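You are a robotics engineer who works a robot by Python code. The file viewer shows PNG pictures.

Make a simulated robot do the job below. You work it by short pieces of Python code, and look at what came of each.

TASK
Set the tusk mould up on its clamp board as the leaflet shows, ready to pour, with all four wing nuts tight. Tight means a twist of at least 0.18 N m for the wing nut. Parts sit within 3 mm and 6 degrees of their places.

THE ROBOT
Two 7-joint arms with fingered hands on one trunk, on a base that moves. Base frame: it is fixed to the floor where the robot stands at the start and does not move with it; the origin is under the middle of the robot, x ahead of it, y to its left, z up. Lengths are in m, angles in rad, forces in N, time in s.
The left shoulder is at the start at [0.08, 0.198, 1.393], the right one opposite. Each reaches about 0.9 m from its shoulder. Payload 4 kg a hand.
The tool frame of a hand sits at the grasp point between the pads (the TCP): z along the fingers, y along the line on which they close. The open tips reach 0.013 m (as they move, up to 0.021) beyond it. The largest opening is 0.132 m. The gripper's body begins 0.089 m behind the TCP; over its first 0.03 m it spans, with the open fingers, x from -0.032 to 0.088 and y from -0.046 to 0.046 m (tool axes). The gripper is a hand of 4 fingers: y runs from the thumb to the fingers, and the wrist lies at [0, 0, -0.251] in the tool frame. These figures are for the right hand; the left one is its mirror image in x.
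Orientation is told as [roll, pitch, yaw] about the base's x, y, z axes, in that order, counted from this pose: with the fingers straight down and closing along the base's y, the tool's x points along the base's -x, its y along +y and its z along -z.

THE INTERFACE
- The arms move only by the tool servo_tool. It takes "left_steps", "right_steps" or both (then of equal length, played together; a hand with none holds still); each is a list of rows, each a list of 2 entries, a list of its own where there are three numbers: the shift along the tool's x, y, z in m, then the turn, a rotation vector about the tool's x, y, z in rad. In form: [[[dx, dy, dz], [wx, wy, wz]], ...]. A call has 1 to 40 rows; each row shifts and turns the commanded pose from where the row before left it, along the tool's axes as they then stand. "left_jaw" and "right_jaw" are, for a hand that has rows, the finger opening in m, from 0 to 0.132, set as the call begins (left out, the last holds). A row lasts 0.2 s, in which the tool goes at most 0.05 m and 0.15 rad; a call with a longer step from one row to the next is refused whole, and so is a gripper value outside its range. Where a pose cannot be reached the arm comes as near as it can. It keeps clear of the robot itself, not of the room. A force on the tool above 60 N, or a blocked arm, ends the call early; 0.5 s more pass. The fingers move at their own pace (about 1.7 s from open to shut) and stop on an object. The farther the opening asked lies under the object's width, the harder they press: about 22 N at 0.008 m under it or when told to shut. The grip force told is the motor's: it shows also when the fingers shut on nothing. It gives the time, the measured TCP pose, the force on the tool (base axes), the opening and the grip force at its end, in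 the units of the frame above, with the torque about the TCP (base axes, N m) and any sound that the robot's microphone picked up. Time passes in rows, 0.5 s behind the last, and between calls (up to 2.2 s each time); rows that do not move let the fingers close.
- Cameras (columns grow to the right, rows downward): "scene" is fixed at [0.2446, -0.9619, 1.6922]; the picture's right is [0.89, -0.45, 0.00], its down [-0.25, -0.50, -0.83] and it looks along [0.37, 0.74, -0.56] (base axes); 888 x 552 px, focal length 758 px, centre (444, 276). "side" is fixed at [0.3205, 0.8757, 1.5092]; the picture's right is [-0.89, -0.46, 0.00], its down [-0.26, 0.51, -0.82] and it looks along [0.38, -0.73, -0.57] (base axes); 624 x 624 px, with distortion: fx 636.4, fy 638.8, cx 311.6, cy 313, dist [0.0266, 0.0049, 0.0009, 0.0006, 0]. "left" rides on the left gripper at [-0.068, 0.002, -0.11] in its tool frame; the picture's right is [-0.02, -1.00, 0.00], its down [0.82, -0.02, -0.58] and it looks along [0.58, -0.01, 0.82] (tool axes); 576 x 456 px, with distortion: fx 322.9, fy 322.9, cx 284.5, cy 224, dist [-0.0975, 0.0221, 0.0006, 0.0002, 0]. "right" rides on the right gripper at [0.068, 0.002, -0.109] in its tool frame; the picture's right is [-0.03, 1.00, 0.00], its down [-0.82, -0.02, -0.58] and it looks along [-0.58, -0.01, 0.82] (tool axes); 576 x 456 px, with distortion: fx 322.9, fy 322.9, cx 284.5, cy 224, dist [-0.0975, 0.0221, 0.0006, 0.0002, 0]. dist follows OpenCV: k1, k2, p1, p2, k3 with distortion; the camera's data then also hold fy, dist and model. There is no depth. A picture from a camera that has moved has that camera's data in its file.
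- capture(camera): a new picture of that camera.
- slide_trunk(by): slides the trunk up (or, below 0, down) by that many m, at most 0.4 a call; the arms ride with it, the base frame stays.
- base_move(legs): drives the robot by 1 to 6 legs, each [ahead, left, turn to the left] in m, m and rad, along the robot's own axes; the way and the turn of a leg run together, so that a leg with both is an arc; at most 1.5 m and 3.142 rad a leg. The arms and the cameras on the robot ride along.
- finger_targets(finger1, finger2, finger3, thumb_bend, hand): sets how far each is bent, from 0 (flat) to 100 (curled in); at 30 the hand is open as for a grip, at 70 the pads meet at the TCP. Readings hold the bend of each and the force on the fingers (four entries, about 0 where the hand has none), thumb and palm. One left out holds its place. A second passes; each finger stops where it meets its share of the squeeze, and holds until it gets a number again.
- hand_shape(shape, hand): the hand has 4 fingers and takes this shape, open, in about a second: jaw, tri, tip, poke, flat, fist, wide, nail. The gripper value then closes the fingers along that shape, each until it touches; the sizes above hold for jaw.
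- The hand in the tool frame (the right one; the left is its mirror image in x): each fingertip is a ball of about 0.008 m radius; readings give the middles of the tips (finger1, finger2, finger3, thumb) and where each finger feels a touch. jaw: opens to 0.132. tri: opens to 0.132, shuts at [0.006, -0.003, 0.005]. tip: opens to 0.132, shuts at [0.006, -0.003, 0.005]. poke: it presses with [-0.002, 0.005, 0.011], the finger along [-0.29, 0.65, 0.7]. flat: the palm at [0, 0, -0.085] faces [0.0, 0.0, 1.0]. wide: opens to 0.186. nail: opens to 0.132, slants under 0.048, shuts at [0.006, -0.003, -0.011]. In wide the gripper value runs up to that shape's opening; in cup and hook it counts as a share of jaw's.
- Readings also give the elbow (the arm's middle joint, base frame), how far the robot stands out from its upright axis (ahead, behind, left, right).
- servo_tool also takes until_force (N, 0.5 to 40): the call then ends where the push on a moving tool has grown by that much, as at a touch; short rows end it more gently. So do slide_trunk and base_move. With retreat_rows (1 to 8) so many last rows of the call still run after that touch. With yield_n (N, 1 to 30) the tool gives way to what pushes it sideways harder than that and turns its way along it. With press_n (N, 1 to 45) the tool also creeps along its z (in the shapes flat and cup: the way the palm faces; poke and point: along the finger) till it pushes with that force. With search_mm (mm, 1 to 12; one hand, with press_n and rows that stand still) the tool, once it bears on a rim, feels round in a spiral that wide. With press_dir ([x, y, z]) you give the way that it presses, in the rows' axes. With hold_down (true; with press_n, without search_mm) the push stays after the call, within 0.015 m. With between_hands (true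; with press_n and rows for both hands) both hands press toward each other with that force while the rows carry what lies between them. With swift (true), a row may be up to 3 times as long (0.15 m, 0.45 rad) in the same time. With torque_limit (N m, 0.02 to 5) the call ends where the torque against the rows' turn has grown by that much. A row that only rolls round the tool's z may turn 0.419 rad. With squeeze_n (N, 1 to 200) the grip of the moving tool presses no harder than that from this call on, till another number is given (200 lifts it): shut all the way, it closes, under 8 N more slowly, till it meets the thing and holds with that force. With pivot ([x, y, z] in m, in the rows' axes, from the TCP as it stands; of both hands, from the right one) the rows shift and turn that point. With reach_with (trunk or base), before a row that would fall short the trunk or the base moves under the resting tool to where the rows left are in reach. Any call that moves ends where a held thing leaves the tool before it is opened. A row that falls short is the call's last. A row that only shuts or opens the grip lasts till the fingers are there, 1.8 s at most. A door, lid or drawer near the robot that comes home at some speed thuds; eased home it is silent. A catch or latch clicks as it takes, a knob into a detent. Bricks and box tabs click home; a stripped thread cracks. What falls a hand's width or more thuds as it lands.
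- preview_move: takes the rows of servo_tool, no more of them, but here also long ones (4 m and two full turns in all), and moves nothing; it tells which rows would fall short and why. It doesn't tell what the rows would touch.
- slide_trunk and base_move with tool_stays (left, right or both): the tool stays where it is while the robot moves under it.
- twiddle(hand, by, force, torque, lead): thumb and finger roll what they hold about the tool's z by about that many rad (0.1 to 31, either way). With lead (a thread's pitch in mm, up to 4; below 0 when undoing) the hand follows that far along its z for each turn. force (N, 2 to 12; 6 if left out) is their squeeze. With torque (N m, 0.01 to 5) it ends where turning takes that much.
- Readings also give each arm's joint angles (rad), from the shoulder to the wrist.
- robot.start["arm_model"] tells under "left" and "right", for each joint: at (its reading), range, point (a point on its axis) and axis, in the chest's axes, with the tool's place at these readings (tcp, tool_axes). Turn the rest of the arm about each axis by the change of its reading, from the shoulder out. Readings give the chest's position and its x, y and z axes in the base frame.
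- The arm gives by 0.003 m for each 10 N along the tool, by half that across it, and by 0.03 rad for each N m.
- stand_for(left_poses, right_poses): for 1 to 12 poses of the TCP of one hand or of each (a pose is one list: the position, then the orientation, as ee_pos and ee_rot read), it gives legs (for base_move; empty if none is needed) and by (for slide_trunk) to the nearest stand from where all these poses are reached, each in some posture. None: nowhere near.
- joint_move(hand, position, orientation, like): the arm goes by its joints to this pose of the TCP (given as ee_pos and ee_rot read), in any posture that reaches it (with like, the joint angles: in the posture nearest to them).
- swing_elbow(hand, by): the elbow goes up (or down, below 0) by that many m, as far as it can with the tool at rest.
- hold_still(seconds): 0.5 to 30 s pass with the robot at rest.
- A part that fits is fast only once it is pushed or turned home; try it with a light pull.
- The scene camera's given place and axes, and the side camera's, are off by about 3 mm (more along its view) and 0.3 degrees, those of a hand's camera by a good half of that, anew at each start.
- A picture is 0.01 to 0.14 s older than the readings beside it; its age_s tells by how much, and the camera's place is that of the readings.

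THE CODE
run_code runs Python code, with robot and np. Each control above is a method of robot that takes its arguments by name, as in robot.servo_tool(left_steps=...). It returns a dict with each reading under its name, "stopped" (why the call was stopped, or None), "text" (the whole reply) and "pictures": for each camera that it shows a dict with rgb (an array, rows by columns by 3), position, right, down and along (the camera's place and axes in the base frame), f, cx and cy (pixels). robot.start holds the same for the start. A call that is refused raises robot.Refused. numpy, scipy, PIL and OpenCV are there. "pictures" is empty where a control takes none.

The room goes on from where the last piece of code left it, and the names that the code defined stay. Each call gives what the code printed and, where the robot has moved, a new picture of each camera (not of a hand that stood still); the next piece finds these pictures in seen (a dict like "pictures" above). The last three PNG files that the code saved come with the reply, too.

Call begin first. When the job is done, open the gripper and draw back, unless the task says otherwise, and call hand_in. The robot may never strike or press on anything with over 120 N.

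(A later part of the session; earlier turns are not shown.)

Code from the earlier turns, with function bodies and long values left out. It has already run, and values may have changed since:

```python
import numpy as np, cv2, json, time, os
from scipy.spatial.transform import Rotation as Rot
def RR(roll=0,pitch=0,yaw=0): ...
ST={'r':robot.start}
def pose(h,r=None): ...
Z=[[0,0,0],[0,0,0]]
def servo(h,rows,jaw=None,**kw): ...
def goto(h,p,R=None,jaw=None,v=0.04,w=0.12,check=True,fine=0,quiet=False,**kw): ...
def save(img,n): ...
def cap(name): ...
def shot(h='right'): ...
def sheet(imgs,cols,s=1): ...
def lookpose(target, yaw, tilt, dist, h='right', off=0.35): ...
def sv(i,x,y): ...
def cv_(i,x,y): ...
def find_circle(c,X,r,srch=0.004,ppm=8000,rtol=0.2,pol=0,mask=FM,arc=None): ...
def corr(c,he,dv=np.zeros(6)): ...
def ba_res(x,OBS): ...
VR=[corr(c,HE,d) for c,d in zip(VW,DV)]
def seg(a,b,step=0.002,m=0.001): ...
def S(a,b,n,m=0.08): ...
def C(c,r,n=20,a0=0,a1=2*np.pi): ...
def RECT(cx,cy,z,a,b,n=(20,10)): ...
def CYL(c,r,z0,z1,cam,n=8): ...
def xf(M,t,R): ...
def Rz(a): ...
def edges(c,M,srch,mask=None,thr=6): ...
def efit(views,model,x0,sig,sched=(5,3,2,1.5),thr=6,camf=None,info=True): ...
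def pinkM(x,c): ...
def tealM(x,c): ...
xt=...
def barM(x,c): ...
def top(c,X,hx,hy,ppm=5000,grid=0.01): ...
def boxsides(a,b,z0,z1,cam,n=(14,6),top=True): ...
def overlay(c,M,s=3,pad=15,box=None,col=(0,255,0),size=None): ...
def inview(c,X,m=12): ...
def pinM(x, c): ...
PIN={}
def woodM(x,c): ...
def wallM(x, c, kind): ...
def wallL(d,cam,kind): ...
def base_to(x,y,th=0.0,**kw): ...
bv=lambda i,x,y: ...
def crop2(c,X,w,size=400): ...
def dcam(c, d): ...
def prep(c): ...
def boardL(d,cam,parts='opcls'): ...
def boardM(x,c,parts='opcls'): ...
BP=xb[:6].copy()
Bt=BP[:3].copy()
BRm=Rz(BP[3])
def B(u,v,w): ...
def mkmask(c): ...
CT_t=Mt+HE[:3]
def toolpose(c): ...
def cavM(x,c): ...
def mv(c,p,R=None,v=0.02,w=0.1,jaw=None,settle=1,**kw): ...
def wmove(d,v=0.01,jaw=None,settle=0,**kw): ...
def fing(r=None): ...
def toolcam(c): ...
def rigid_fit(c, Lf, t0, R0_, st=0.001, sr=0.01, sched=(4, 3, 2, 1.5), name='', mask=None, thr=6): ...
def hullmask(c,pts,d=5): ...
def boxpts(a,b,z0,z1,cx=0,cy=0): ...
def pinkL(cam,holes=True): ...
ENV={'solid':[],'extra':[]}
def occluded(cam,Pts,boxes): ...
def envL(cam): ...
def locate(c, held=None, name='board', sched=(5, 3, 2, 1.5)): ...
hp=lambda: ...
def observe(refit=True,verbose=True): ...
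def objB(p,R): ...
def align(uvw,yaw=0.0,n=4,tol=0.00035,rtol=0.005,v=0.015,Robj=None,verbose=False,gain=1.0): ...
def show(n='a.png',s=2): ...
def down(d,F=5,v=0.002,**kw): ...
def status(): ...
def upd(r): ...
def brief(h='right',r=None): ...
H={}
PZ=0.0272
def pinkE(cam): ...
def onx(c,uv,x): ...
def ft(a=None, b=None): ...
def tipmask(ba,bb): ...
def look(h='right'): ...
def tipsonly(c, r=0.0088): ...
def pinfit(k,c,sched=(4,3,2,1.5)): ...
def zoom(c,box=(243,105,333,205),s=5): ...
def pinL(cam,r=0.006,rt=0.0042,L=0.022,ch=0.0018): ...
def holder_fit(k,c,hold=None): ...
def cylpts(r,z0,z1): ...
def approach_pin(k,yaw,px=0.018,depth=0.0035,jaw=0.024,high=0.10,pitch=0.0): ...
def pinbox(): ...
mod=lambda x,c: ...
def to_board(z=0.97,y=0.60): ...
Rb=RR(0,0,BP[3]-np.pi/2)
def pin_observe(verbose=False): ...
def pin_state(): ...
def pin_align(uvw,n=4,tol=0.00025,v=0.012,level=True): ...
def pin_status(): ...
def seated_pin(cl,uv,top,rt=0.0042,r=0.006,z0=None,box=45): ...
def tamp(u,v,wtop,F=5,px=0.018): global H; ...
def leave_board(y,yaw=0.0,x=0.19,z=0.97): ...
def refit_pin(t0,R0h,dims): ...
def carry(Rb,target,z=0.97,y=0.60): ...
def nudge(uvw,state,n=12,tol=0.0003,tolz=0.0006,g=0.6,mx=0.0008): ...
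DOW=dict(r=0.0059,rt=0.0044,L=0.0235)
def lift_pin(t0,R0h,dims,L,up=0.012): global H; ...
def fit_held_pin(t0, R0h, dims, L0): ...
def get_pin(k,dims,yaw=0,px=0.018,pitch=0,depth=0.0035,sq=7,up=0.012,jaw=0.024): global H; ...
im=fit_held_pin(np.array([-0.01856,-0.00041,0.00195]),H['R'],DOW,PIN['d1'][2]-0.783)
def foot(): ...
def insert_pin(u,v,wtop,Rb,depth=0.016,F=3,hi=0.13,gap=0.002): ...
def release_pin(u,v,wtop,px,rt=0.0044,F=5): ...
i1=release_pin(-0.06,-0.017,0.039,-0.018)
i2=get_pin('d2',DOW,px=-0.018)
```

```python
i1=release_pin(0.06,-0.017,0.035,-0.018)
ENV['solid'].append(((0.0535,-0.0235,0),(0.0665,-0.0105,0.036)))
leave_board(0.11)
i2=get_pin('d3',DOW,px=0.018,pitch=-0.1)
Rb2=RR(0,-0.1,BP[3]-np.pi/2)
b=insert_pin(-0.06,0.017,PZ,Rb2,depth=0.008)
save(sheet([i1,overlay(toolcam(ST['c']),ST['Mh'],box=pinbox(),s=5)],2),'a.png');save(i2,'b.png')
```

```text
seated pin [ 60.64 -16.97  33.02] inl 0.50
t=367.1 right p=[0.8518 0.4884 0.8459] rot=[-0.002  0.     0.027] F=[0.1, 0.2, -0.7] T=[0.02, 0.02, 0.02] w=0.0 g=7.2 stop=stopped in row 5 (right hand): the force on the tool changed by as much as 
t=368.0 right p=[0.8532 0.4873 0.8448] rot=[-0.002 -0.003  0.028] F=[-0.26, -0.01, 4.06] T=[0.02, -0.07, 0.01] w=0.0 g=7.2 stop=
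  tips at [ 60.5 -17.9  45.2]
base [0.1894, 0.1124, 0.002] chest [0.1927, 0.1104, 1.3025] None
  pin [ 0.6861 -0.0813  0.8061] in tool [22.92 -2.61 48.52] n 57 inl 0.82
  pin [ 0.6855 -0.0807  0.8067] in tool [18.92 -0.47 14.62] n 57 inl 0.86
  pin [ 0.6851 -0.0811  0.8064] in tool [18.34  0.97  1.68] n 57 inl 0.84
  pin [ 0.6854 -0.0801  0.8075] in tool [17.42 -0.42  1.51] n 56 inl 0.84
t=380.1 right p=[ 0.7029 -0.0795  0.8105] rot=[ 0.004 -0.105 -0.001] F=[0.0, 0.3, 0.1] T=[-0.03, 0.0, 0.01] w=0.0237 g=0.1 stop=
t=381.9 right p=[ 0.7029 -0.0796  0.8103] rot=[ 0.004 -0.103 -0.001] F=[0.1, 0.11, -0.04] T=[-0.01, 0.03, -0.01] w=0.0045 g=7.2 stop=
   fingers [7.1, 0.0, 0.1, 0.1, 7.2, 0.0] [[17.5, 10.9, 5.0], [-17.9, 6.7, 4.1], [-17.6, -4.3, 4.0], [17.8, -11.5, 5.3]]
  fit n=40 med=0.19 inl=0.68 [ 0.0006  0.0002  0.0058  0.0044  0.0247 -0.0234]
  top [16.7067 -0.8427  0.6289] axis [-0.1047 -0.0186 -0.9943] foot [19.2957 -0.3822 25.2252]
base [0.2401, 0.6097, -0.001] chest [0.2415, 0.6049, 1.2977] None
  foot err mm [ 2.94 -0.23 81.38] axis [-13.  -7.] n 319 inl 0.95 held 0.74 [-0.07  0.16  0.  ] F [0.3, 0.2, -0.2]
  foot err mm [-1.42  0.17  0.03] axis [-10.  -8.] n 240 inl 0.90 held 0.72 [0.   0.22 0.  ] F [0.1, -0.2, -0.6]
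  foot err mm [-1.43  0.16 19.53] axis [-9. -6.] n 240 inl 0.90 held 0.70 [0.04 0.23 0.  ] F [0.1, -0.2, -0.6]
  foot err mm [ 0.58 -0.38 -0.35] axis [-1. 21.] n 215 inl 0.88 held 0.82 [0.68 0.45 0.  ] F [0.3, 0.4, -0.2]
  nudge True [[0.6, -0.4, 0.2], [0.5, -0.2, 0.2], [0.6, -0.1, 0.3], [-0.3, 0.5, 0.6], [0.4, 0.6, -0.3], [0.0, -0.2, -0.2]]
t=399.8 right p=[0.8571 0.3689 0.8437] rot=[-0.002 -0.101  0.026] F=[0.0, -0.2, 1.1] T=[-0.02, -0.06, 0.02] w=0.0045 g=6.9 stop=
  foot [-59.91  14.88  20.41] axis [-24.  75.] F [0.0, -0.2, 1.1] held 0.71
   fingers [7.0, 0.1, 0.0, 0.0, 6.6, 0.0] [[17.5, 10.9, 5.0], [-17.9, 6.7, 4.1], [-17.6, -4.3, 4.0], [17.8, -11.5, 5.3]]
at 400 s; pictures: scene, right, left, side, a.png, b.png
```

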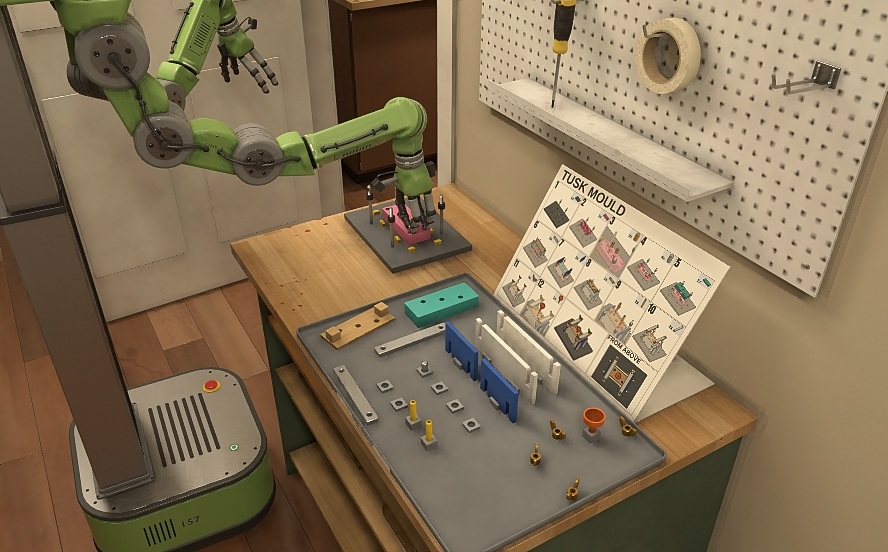

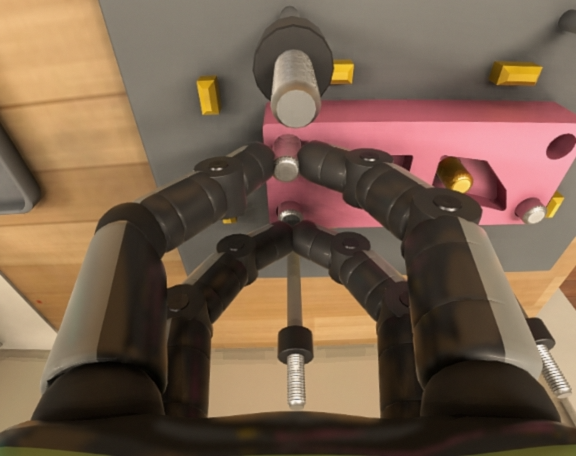

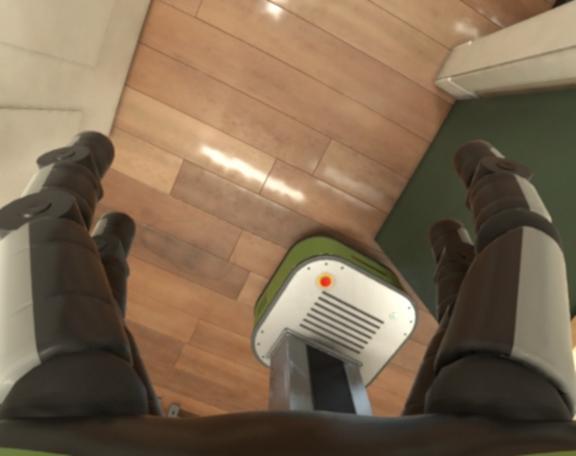

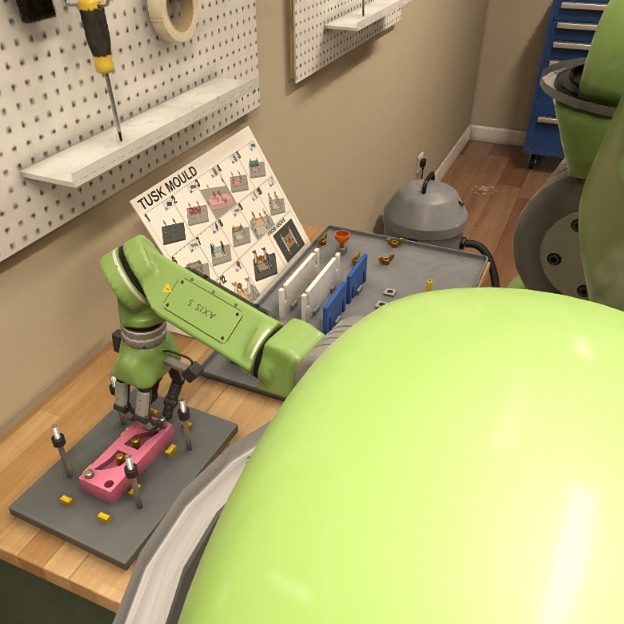

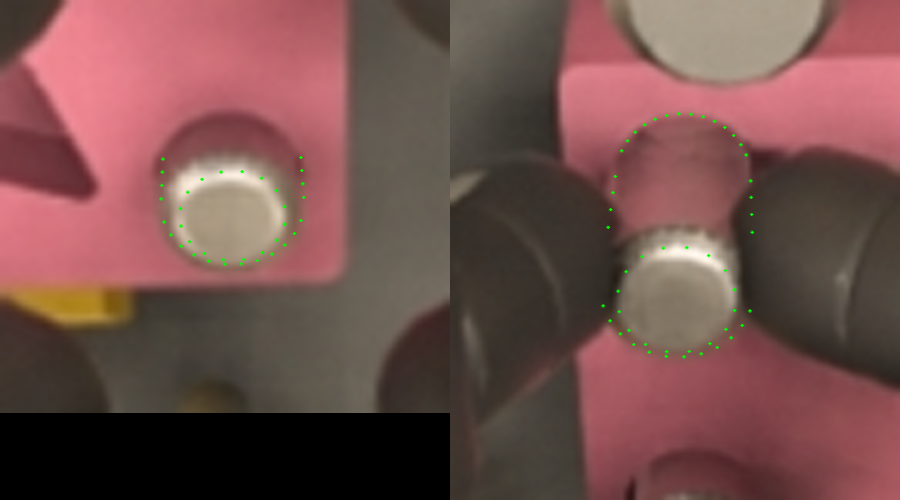

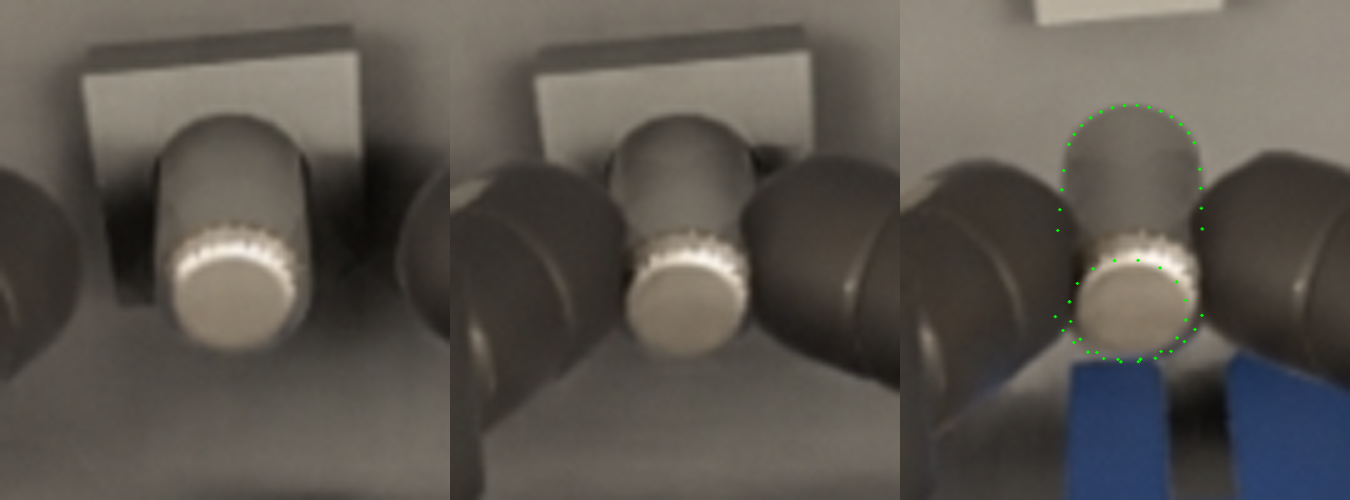

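```python
i1=release_pin(-0.06,0.017,0.035,0.018)
ENV['solid'].append(((-0.0665,0.0105,0),(-0.0535,0.0235,0.036)))
leave_board(0.15)
i2=get_pin('d4',DOW,px=0.018,pitch=-0.1)
H['st']=np.array([.0001,.0002,0]);H['sr']=np.array([0.003,0.001,0])
b=insert_pin(0.06,0.017,PZ,Rb2,depth=0.008)
save(sheet([i1,overlay(toolcam(ST['c']),ST['Mh'],box=pinbox(),s=5),i2[:,900:]],3),'a.png')
```

```text
seated pin [-59.39  16.98  33.04] inl 0.67
t=406.5 right p=[0.8569 0.3684 0.8478] rot=[-0.002 -0.097  0.027] F=[0.2, -0.4, -0.2] T=[0.01, 0.02, 0.0] w=0.0 g=7.1 stop=stopped in row 5 (right hand): the force on the tool changed by as much as 
t=407.7 right p=[0.858  0.368  0.8461] rot=[-0.002 -0.097  0.027] F=[-0.26, 0.57, 3.18] T=[0.02, 0.09, 0.0] w=0.0 g=5.1 stop=
  tips at [-59.5  16.   43.5]
base [0.19, 0.1455, 0.002] chest [0.1923, 0.1464, 1.303] None
  pin [ 0.6825 -0.0288  0.8059] in tool [23.41  0.9  46.21] n 59 inl 0.83
  pin [ 0.6822 -0.0287  0.8066] in tool [19.35 -0.81 15.56] n 57 inl 0.96
  pin [ 0.6823 -0.0289  0.8065] in tool [17.54  0.09  2.05] n 56 inl 0.91
t=419.8 right p=[ 0.6995 -0.0285  0.8097] rot=[-0.003 -0.106  0.003] F=[0.47, -0.45, 0.17] T=[-0.02, 0.0, 0.01] w=0.025 g=0.0 stop=
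t=421.7 right p=[ 0.6995 -0.0285  0.8095] rot=[-0.003 -0.106  0.003] F=[0.04, -0.13, 0.44] T=[-0.02, 0.04, 0.01] w=0.0052 g=6.9 stop=
   fingers [6.2, 0.0, 0.0, 0.0, 6.1, 0.1] [[17.9, 10.9, 5.1], [-18.2, 6.7, 5.4], [-17.9, -4.7, 5.4], [17.8, -11.3, 4.3]]
  fit n=39 med=0.11 inl=0.87 [ 0.0003 -0.0004  0.0058  0.0045  0.0237 -0.0145]
  top [17.1959 -0.6902  1.7799] axis [-0.1054 -0.018  -0.9943] foot [19.6991 -0.2633 25.3921]
base [0.2417, 0.5978, 0.002] chest [0.2429, 0.596, 1.2954] None
  foot err mm [ 0.77 -0.76 81.74] axis [-14.  -4.] n 315 inl 0.89 held 0.74 [-0.02 -0.02  0.  ] F [0.2, -0.7, 0.4]
  foot err mm [-0.23  0.61 -0.31] axis [-18.  -6.] n 219 inl 0.77 held 0.62 [-0.02 -0.02  0.  ] F [-0.3, 0.4, 0.5]
  foot err mm [-0.22  0.6  19.19] axis [-18.  -6.] n 219 inl 0.77 held 0.62 [-0.02 -0.01  0.  ] F [-0.3, 0.4, 0.5]
  foot err mm [-0.47 -0.2   0.2 ] axis [-19.  -7.] n 202 inl 0.71 held 0.80 [ 0.05 -0.01  0.  ] F [-0.6, 0.0, 0.1]
  nudge True [[-0.5, -0.2, 0.7], [-0.1, 0.2, 0.2]]
t=436.3 right p=[0.8528 0.4871 0.8481] rot=[ 0.    -0.102  0.031] F=[-0.7, -1.1, 0.1] T=[0.01, -0.02, 0.03] w=0.0052 g=6.7 stop=stopped in row 6 (right hand): the force on the tool changed by as much as 
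  foot [60.09 17.83 24.51] axis [ -0. -38.] F [-0.7, -1.1, 0.1] held 0.77
   fingers [6.0, 0.0, 0.1, 0.0, 6.4, 0.0] [[17.9, 10.9, 5.1], [-18.2, 6.7, 5.4], [-17.9, -4.7, 5.4], [17.8, -11.3, 4.3]]
at 436 s; pictures: scene, right, left, side, a.png
```

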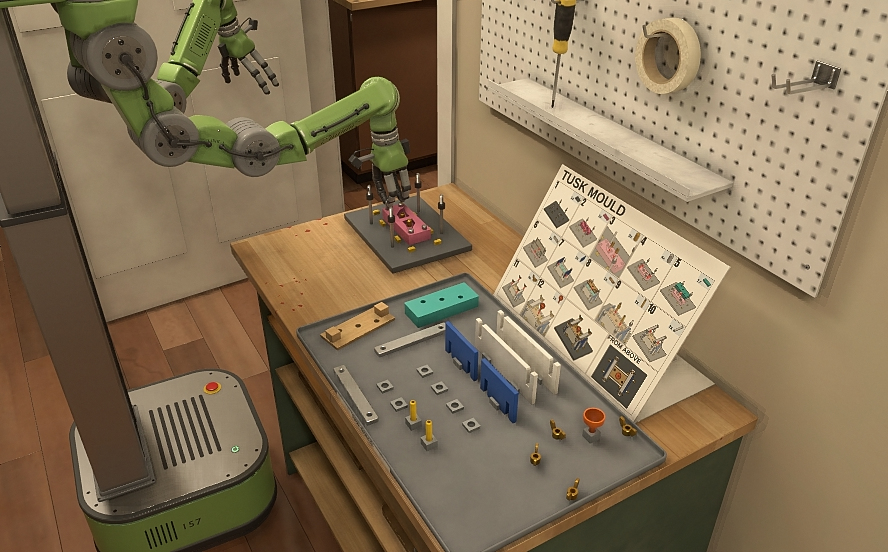

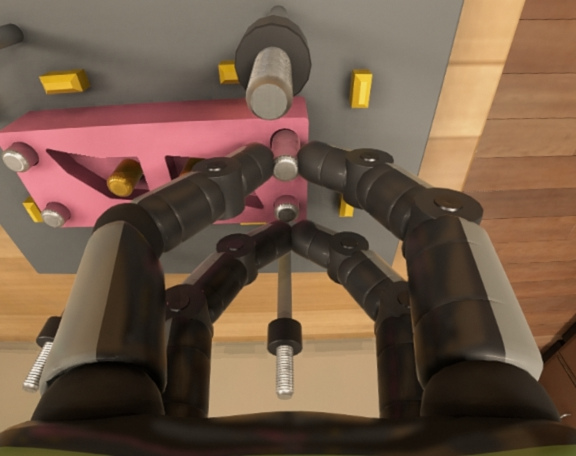

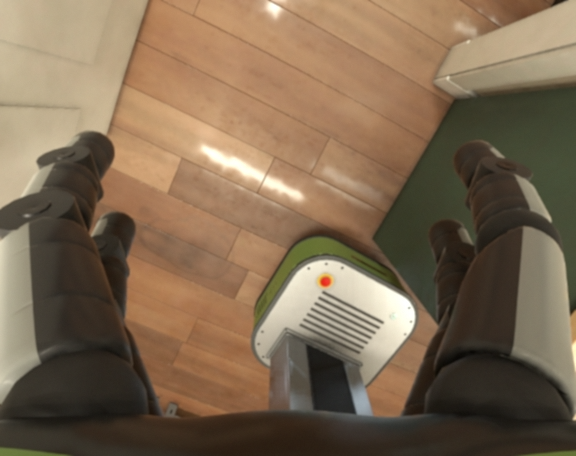

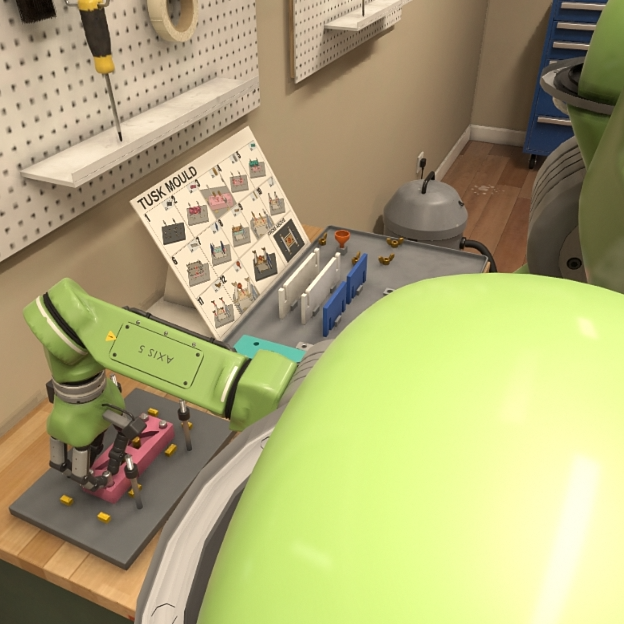

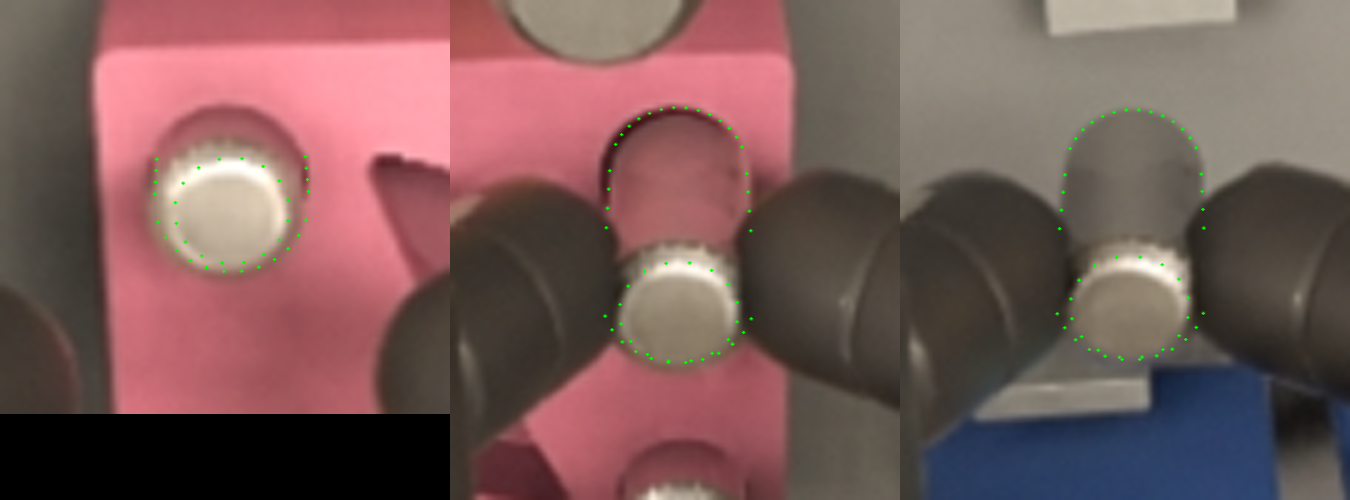

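```python
wmove(BRm@np.array([-0.0003,0.0005,0]),settle=1)
down(0.005,F=3,v=0.001);b=pin_status();fing();i0=overlay(toolcam(ST['c']),ST['Mh'],box=pinbox(),s=5)
if b[2]<0.0235:
    i1=release_pin(0.06,0.017,0.035,0.018)
    ENV['solid'].append(((0.0535,0.0105,0),(0.0665,0.0235,0.036)))
    p,R=pose('right');goto('right',[p[0],p[1],0.95],R,v=0.02,quiet=True)
    goto('right',B(0,0.06,0.145),RR(0,-0.1,0.03),jaw=0.1);servo('right',[Z]*3);c=look()
    save(cv2.resize(c['rgb'][60:260,130:450],None,fx=4,fy=4,interpolation=cv2.INTER_CUBIC),'a.png')
else: save(i0,'a.png')
```

```text
t=438.5 right p=[0.8532 0.4885 0.8434] rot=[ 0.001 -0.102  0.031] F=[0.3, 0.3, 1.6] T=[-0.01, -0.08, -0.01] w=0.0052 g=7.1 stop=
  foot [59.63 16.44 20.7 ] axis [-28.  -3.] F [0.3, 0.3, 1.6] held 0.62
   fingers [6.1, 0.0, 0.1, 0.0, 5.9, 0.0] [[17.9, 10.9, 5.1], [-18.2, 6.7, 5.4], [-17.9, -4.7, 5.4], [17.8, -11.3, 4.3]]
  seated pin [60.   16.99 32.58] inl 0.72
t=445.7 right p=[0.854  0.4876 0.8474] rot=[-0.001 -0.101  0.031] F=[0.8, 1.1, 0.2] T=[0.02, 0.0, -0.05] w=0.0001 g=5.9 stop=stopped in row 6 (right hand): the force on the tool changed by as much as 
t=446.6 right p=[0.8553 0.4869 0.8466] rot=[-0.001 -0.101  0.031] F=[-0.3, 0.1, 3.53] T=[-0.01, 0.11, -0.02] w=0.0001 g=5.3 stop=
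  tips at [60.7 16.  42.8]
t=450.1 right p=[0.7952 0.4265 0.9432] rot=[ 0.    -0.102  0.031] F=[0.6, -0.4, 0.0] T=[0.03, 0.0, -0.05] w=0.0979 g=0.0 stop=
at 451 s; pictures: scene, right, side, a.png
```

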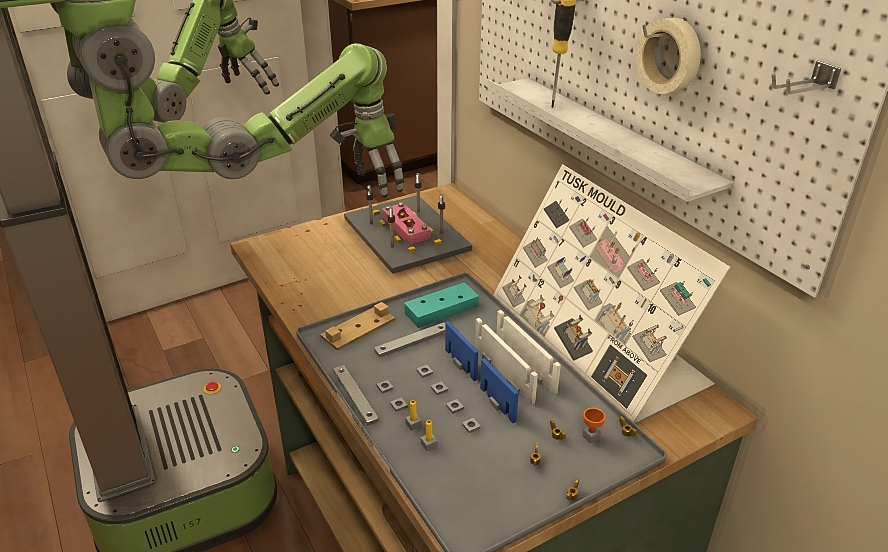

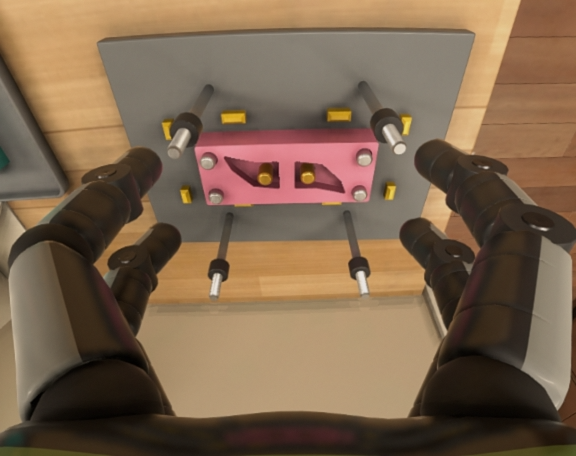

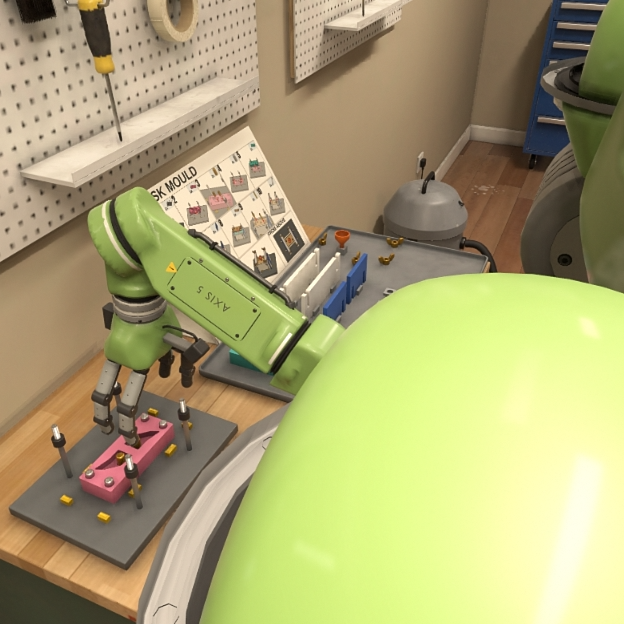

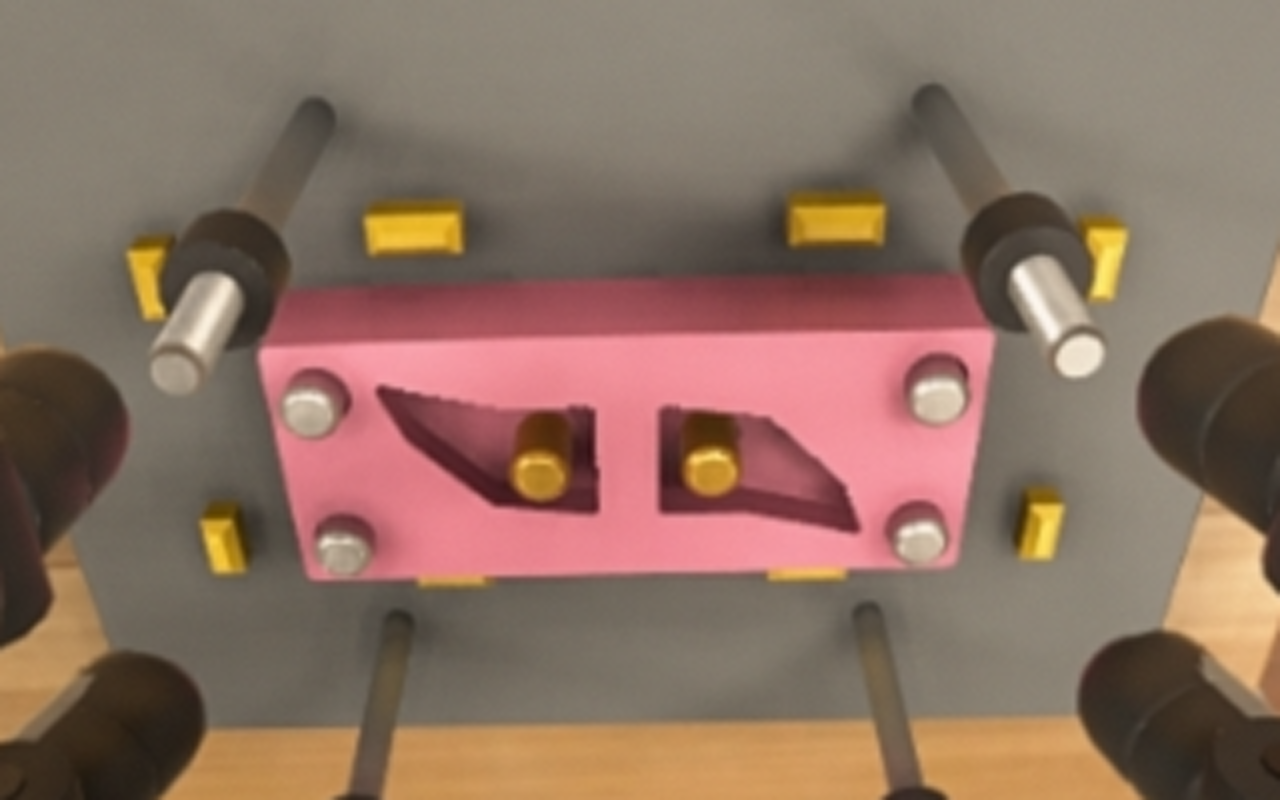

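```python
def tealL(cam): return np.vstack([RECT(0,0,0,0.07,0.028)]+[C((i*0.036,-i*0.012,0),0.0051) for i in(-1,0,1)])
leave_board(0.30,x=0.22)
upd(robot.hand_shape(shape='jaw',hand='right'))
def get_flat(L,t,yaw,dz,jaw,sq,close=None,hi=0.09,toolyaw=0.0,off=(0,0),st=0.002):
    # t: top centre of the part; TCP ends dz above it
    Ro=Rz(yaw);t=np.array(t,float)
    tp=lambda h:t+Ro@[off[0],off[1],h]
    Rt=lambda:RR(0,0,np.arctan2(Ro[1,0],Ro[0,0])+toolyaw)
    goto('right',tp(max(hi,0.94-t[2])),Rt(),jaw=jaw,quiet=True)
    goto('right',tp(dz+0.055),Rt(),v=0.02,quiet=True);servo('right',[Z])
    kw=dict(st=np.array([st,st,0.0007]),sr=np.array([0,0,0.02]))
    c=look();t,Ro=rigid_fit(c,L,t,Ro,name='part',sched=(6,4,2,1.5),**kw)
    mv(c,tp(dz+0.025),Rt(),v=0.012)
    c=look();t,Ro=rigid_fit(c,L,t,Ro,name='part',**kw)
    r=mv(c,tp(dz),Rt(),v=0.005,until_force=4);servo('right',[Z]);brief()
    for i in range(3):
        c=look();t,Ro=rigid_fit(c,L,t,Ro,**kw);p,R=toolpose(c);e=tp(dz)-p
        if np.abs(e).max()<0.0007 or i==2 or r['stopped']: break
        servo('right',[[(R.T@e*0.8).tolist(),[0,0,0]],Z])
    ST['c']=c;ST['Mp']=ST['M'];Ht,HR=R.T@(t-p),R.T@Ro
    print('  part in tool',np.round(Ht*1e3,1),'inl %.2f'%ST['fit']['inl'])
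    if close is not None:
        servo('right',[Z],close,squeeze_n=sq);servo('right',[Z,Z]);brief();fing()
    return Ht,HR
Ht,HR=get_flat(tealL,xt[:3],xt[3],-0.003,0.068,16,close=0.04)
wmove([0,0,0.02],v=0.005);wmove([0,0,0.06],v=0.02,settle=1);brief()
c=look();Ht,HR=rigid_fit(toolcam(c),tealL,Ht,HR,name='held')
H={'t':Ht,'R':HR,'L':tealL,'pts':boxpts(0.07,0.028,-0.027,0)}
```

```text
base [0.2147, 0.2993, -0.004] chest [0.2189, 0.2994, 1.3078] None
  part n=120 med=0.12 inl=0.98 d(mm)=[ 0.47  0.21 -0.91] r(mrad)=[0.  0.  2.3]
  part n=120 med=0.15 inl=0.95 d(mm)=[-0.42  0.23  0.44] r(mrad)=[ 0.   0.  -2.7]
t=462.3 right p=[0.7953 0.1254 0.8062] rot=[-0.002 -0.001  0.064] F=[0.18, -0.08, -0.39] T=[0.02, 0.0, -0.03] w=0.068 g=0.0 stop=
  part in tool [ 0.3  0.  -3.1] inl 0.86
t=464.5 right p=[0.7945 0.1264 0.8063] rot=[-0.002 -0.001  0.064] F=[0.12, 0.11, -0.25] T=[0.01, 0.01, -0.01] w=0.0509 g=16.1 stop=
   fingers [13.4, 13.4, 13.3, 0.0, 13.5, 0.0] [[18.4, 33.3, 4.5], [-18.3, 33.1, 5.1], [-18.6, -33.2, 4.8], [18.0, -33.3, 5.1]]
t=466.8 right p=[0.7955 0.1279 0.8871] rot=[0.003 0.007 0.065] F=[0.6, -0.7, -2.2] T=[0.01, 0.01, 0.0] w=0.0509 g=16.2 stop=
  held n=108 med=0.20 inl=0.88 d(mm)=[-0.13  0.03 -0.61] r(mrad)=[-3.1  1.2  0.3]
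at 467 s; pictures: scene, right, left, side
```

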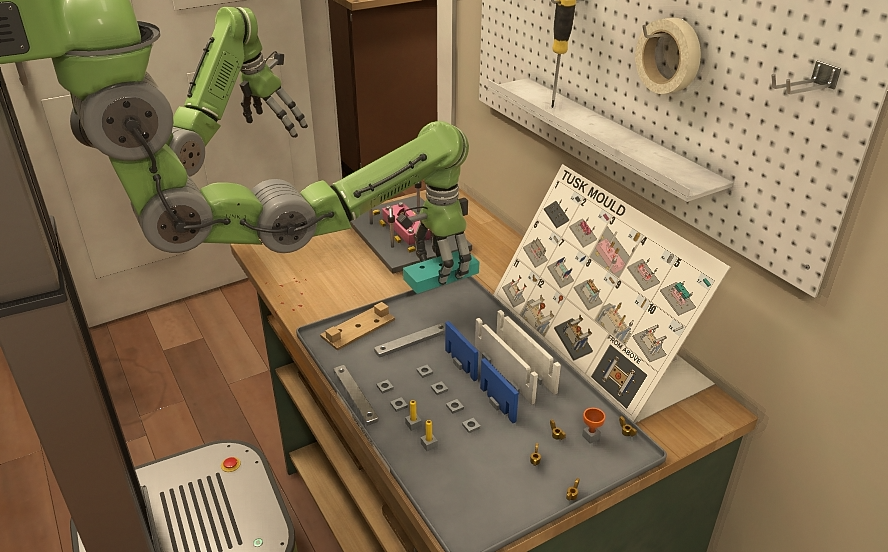

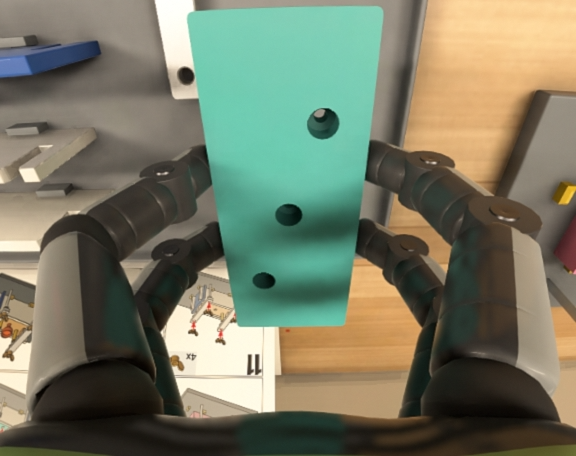

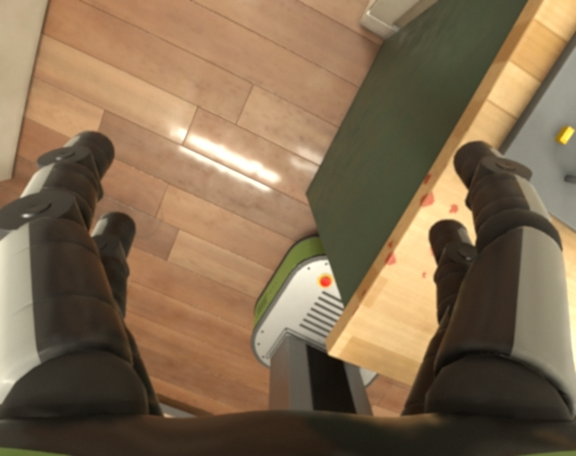

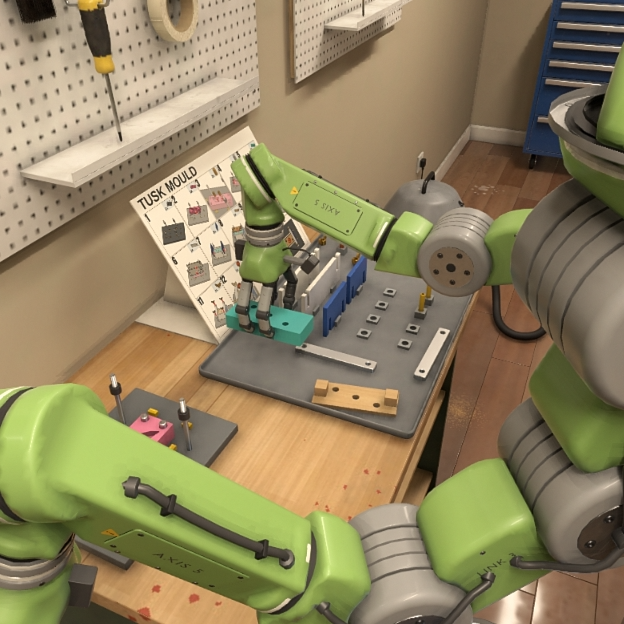

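```python
def obj_err(uvw,yaw=0.0):
    cl,p,R=observe(verbose=False);Ro=BRm@Rz(yaw)
    e=BRm.T@(p+R@H['t']-Bt)-uvw;er=BRm.T@Rot.from_matrix(R@H['R']@Ro.T).as_rotvec()
    return p,R,e,er
def obj_move(p,R,de,dr,v=0.015):
    # shift the part's origin by de and turn it by dr (board axes)
    Rd=Rot.from_rotvec(BRm@dr).as_matrix()@R;pd=p+R@H['t']+BRm@de-Rd@H['t']
    return mv((p,R),pd,Rd,v=v)
def obj_go(uvw,yaw=0.0,v=0.015):
    p,R,e,er=obj_err(np.array(uvw),yaw);r=obj_move(p,R,-e,-er*np.where(np.abs(er)>0.008,1,0.5),v)
    if r['stopped']: print('STOP',r['stopped'])
def obj_nudge(uvw,yaw=0.0,n=14,tol=(0.0004,0.0004),tolz=0.001,ryaw=0.005,rt=0.012):
    log=[]
    for i in range(n+1):
        p,R,e,er=obj_err(np.array(uvw),yaw);log.append(np.round(np.r_[e*1e3,er*1e3],1).tolist())
        ok=abs(e[0])<tol[0] and abs(e[1])<tol[1] and abs(e[2])<tolz and abs(er[2])<ryaw and np.abs(er[:2]).max()<rt
        if ok or i==n: break
        de=np.clip(-0.6*e,-0.001,0.001)*(np.abs(e)>0.5*np.r_[tol,tolz]);dr=-0.5*er*(np.abs(er)>0.6*np.array([rt,rt,ryaw]))
        obj_move(p,R,de,dr)
    print('  nudge',ok,len(log),log[0],log[-1],'n',ST['fit']['n'],'inl %.2f'%ST['fit']['inl']);return ok
Rp=RR(0,0,BP[3])
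carry(Rp,B(0,0,0.17),z=0.975)
obj_go([0,0,0.10],v=0.02);obj_go([0,0,0.066],v=0.012)
ok=obj_nudge([0,0,0.065]);show(s=1.5)
if ok: down(0.015,F=5,v=0.0015);status()
```

```text
base [0.2389, 0.5999, -0.004] chest [0.2451, 0.6015, 1.3098] None
  nudge True 4 [0.4, 0.2, 0.6, 2.3, -0.6, 4.0] [0.3, -0.2, 0.6, 3.8, 0.3, -3.3] n 134 inl 0.88
t=483.8 right p=[0.8553 0.427  0.8453] rot=[-0.003  0.     1.597] F=[0.3, -0.9, 2.8] T=[-0.01, 0.0, 0.01] w=0.0509 g=15.8 stop=
  obj at mm [-0.5  -0.35 52.97] rot [-5.   1.1 -2.9] held t [ 0.3  0.2 -3.9] F [0.3, -0.9, 2.8] inl 0.92
at 484 s; pictures: scene, right, left, side, a.png
```

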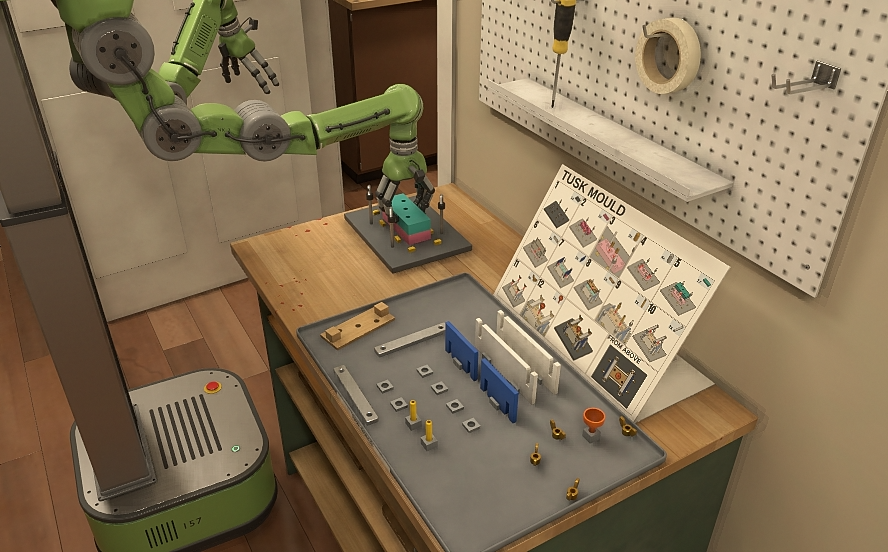

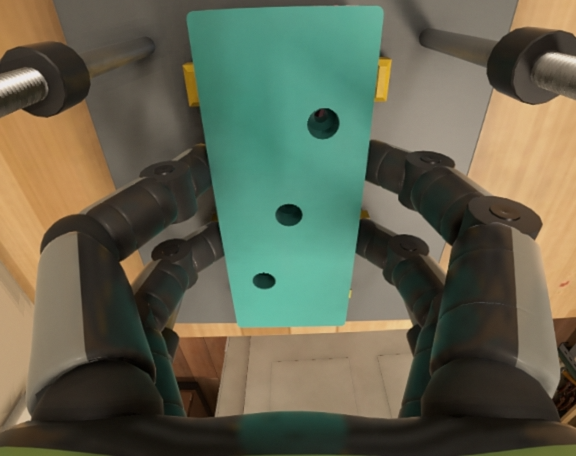

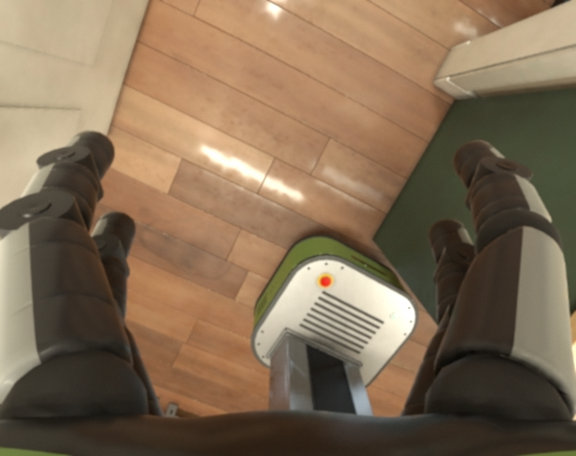

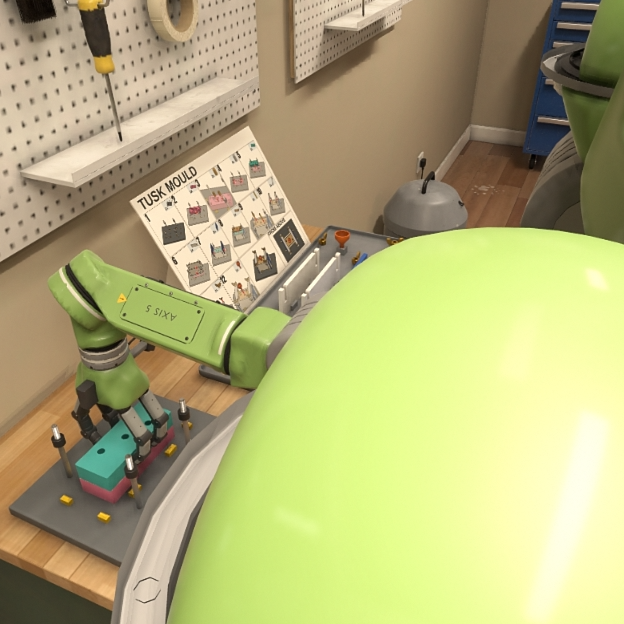

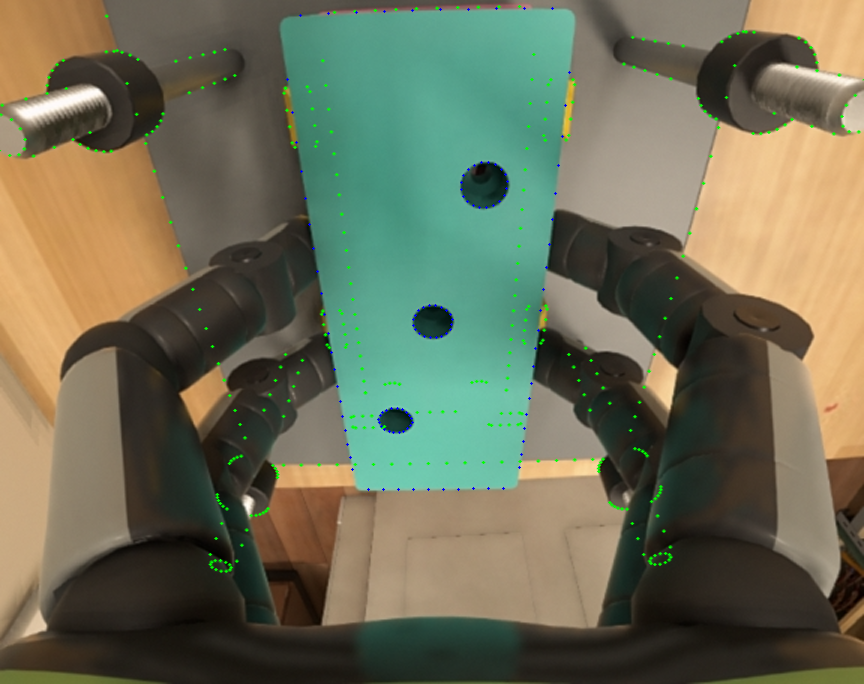

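```python
servo('right',[Z]*5,press_n=12);brief();status()
servo('right',[Z,Z],0.07);wmove([0,0,0.02],v=0.005);wmove([0,0,0.06],v=0.02,settle=1)
H={};TZ=0.053
ENV['solid']=[((-0.07,-0.028,0),(0.07,0.028,TZ-0.0002))];ENV['extra']=[]
cl,p,R=observe()
t,Rq=rigid_fit(cl,tealL,B(0,0,TZ),BRm,st=0.002,sr=0.01,name='teal');TT=BRm.T@(t-Bt);print(TT*1e3,Rot.from_matrix(BRm.T@Rq).as_rotvec()*1e3)
def tealE(cam): return xf(tealL(cam),TT,np.eye(3))
ENV['extra']=[tealE]
for c in VR: prep(c)
wy=np.pi/2+0.064
def wfit(kind,x0,idx,name):
    return efit([VR[i] for i in idx],lambda x,c:wallM(x,c,kind),x0,[.002,.002,0,.01]+[.002]*6,sched=(5,3,2,1.5))
WB1=wfit('b',[0.7577,-0.1595,0.783,wy,0.05,0.004,0.066,0.0325,0.0045,0.036],(0,1,3,5,9,10),'b1')
WB2=wfit('b',[0.750,-0.040,0.783,wy,0.05,0.004,0.066,0.0325,0.0045,0.036],(3,4,5,6),'b2')
WW1=wfit('w',[0.807,-0.0965,0.783,wy,0.09,0.004,0.066,0.0748,0.0045,0.031],(5,6,4,3),'w1')
WW2=wfit('w',[0.851,-0.0935,0.783,wy,0.09,0.004,0.066,0.0748,0.0045,0.031],(5,6),'w2')
c=VR[5];save(sheet([overlay(c,np.vstack([wallM(WB1,c,'b'),wallM(WB2,c,'b'),wallM(WW1,c,'w'),wallM(WW2,c,'w')]),box=(160,170,480,370),s=3)],1),'a.png')
```

```text
t=485.0 right p=[0.8558 0.4273 0.8444] rot=[-0.003  0.     1.595] F=[-2.26, -1.18, 8.71] T=[-0.03, 0.08, 0.01] w=0.0511 g=16.1 stop=
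  obj at mm [-0.5  -0.37 52.95] rot [-3.2  0.  -2.4] held t [ 0.4  0.4 -4.6] F [-2.4, -1.7, 11.1] inl 0.94
  board n=206 med=0.15 inl=0.87 d(mm)=[-0.11 -0.02 -0.17] r(mrad)=[-0.9 -1.8  0.3]
  teal n=120 med=0.10 inl=0.97 d(mm)=[ 0.68 -0.4   0.08] r(mrad)=[-2.1  6.4 -2. ]
[-0.4172 -0.6655 53.0788] [ 6.4612  1.8976 -1.989 ]
  fit n=446 med=0.23 inl=0.83 [ 0.7576 -0.1596  0.783   1.6333  0.0496  0.0039  0.0662  0.0325  0.0046  0.0346]
  fit n=292 med=0.18 inl=0.89 [ 0.7502 -0.0399  0.783   1.6374  0.0499  0.0038  0.066   0.0324  0.0047  0.0342]
  fit n=261 med=0.22 inl=0.84 [ 0.8064 -0.0962  0.783   1.6335  0.0904  0.0043  0.0661  0.0744  0.0045  0.0322]
  fit n=140 med=0.16 inl=0.91 [ 0.8565 -0.0934  0.783   1.6329  0.0907  0.0042  0.0635  0.0748  0.0044  0.0294]
at 490 s; pictures: scene, right, side, a.png
```

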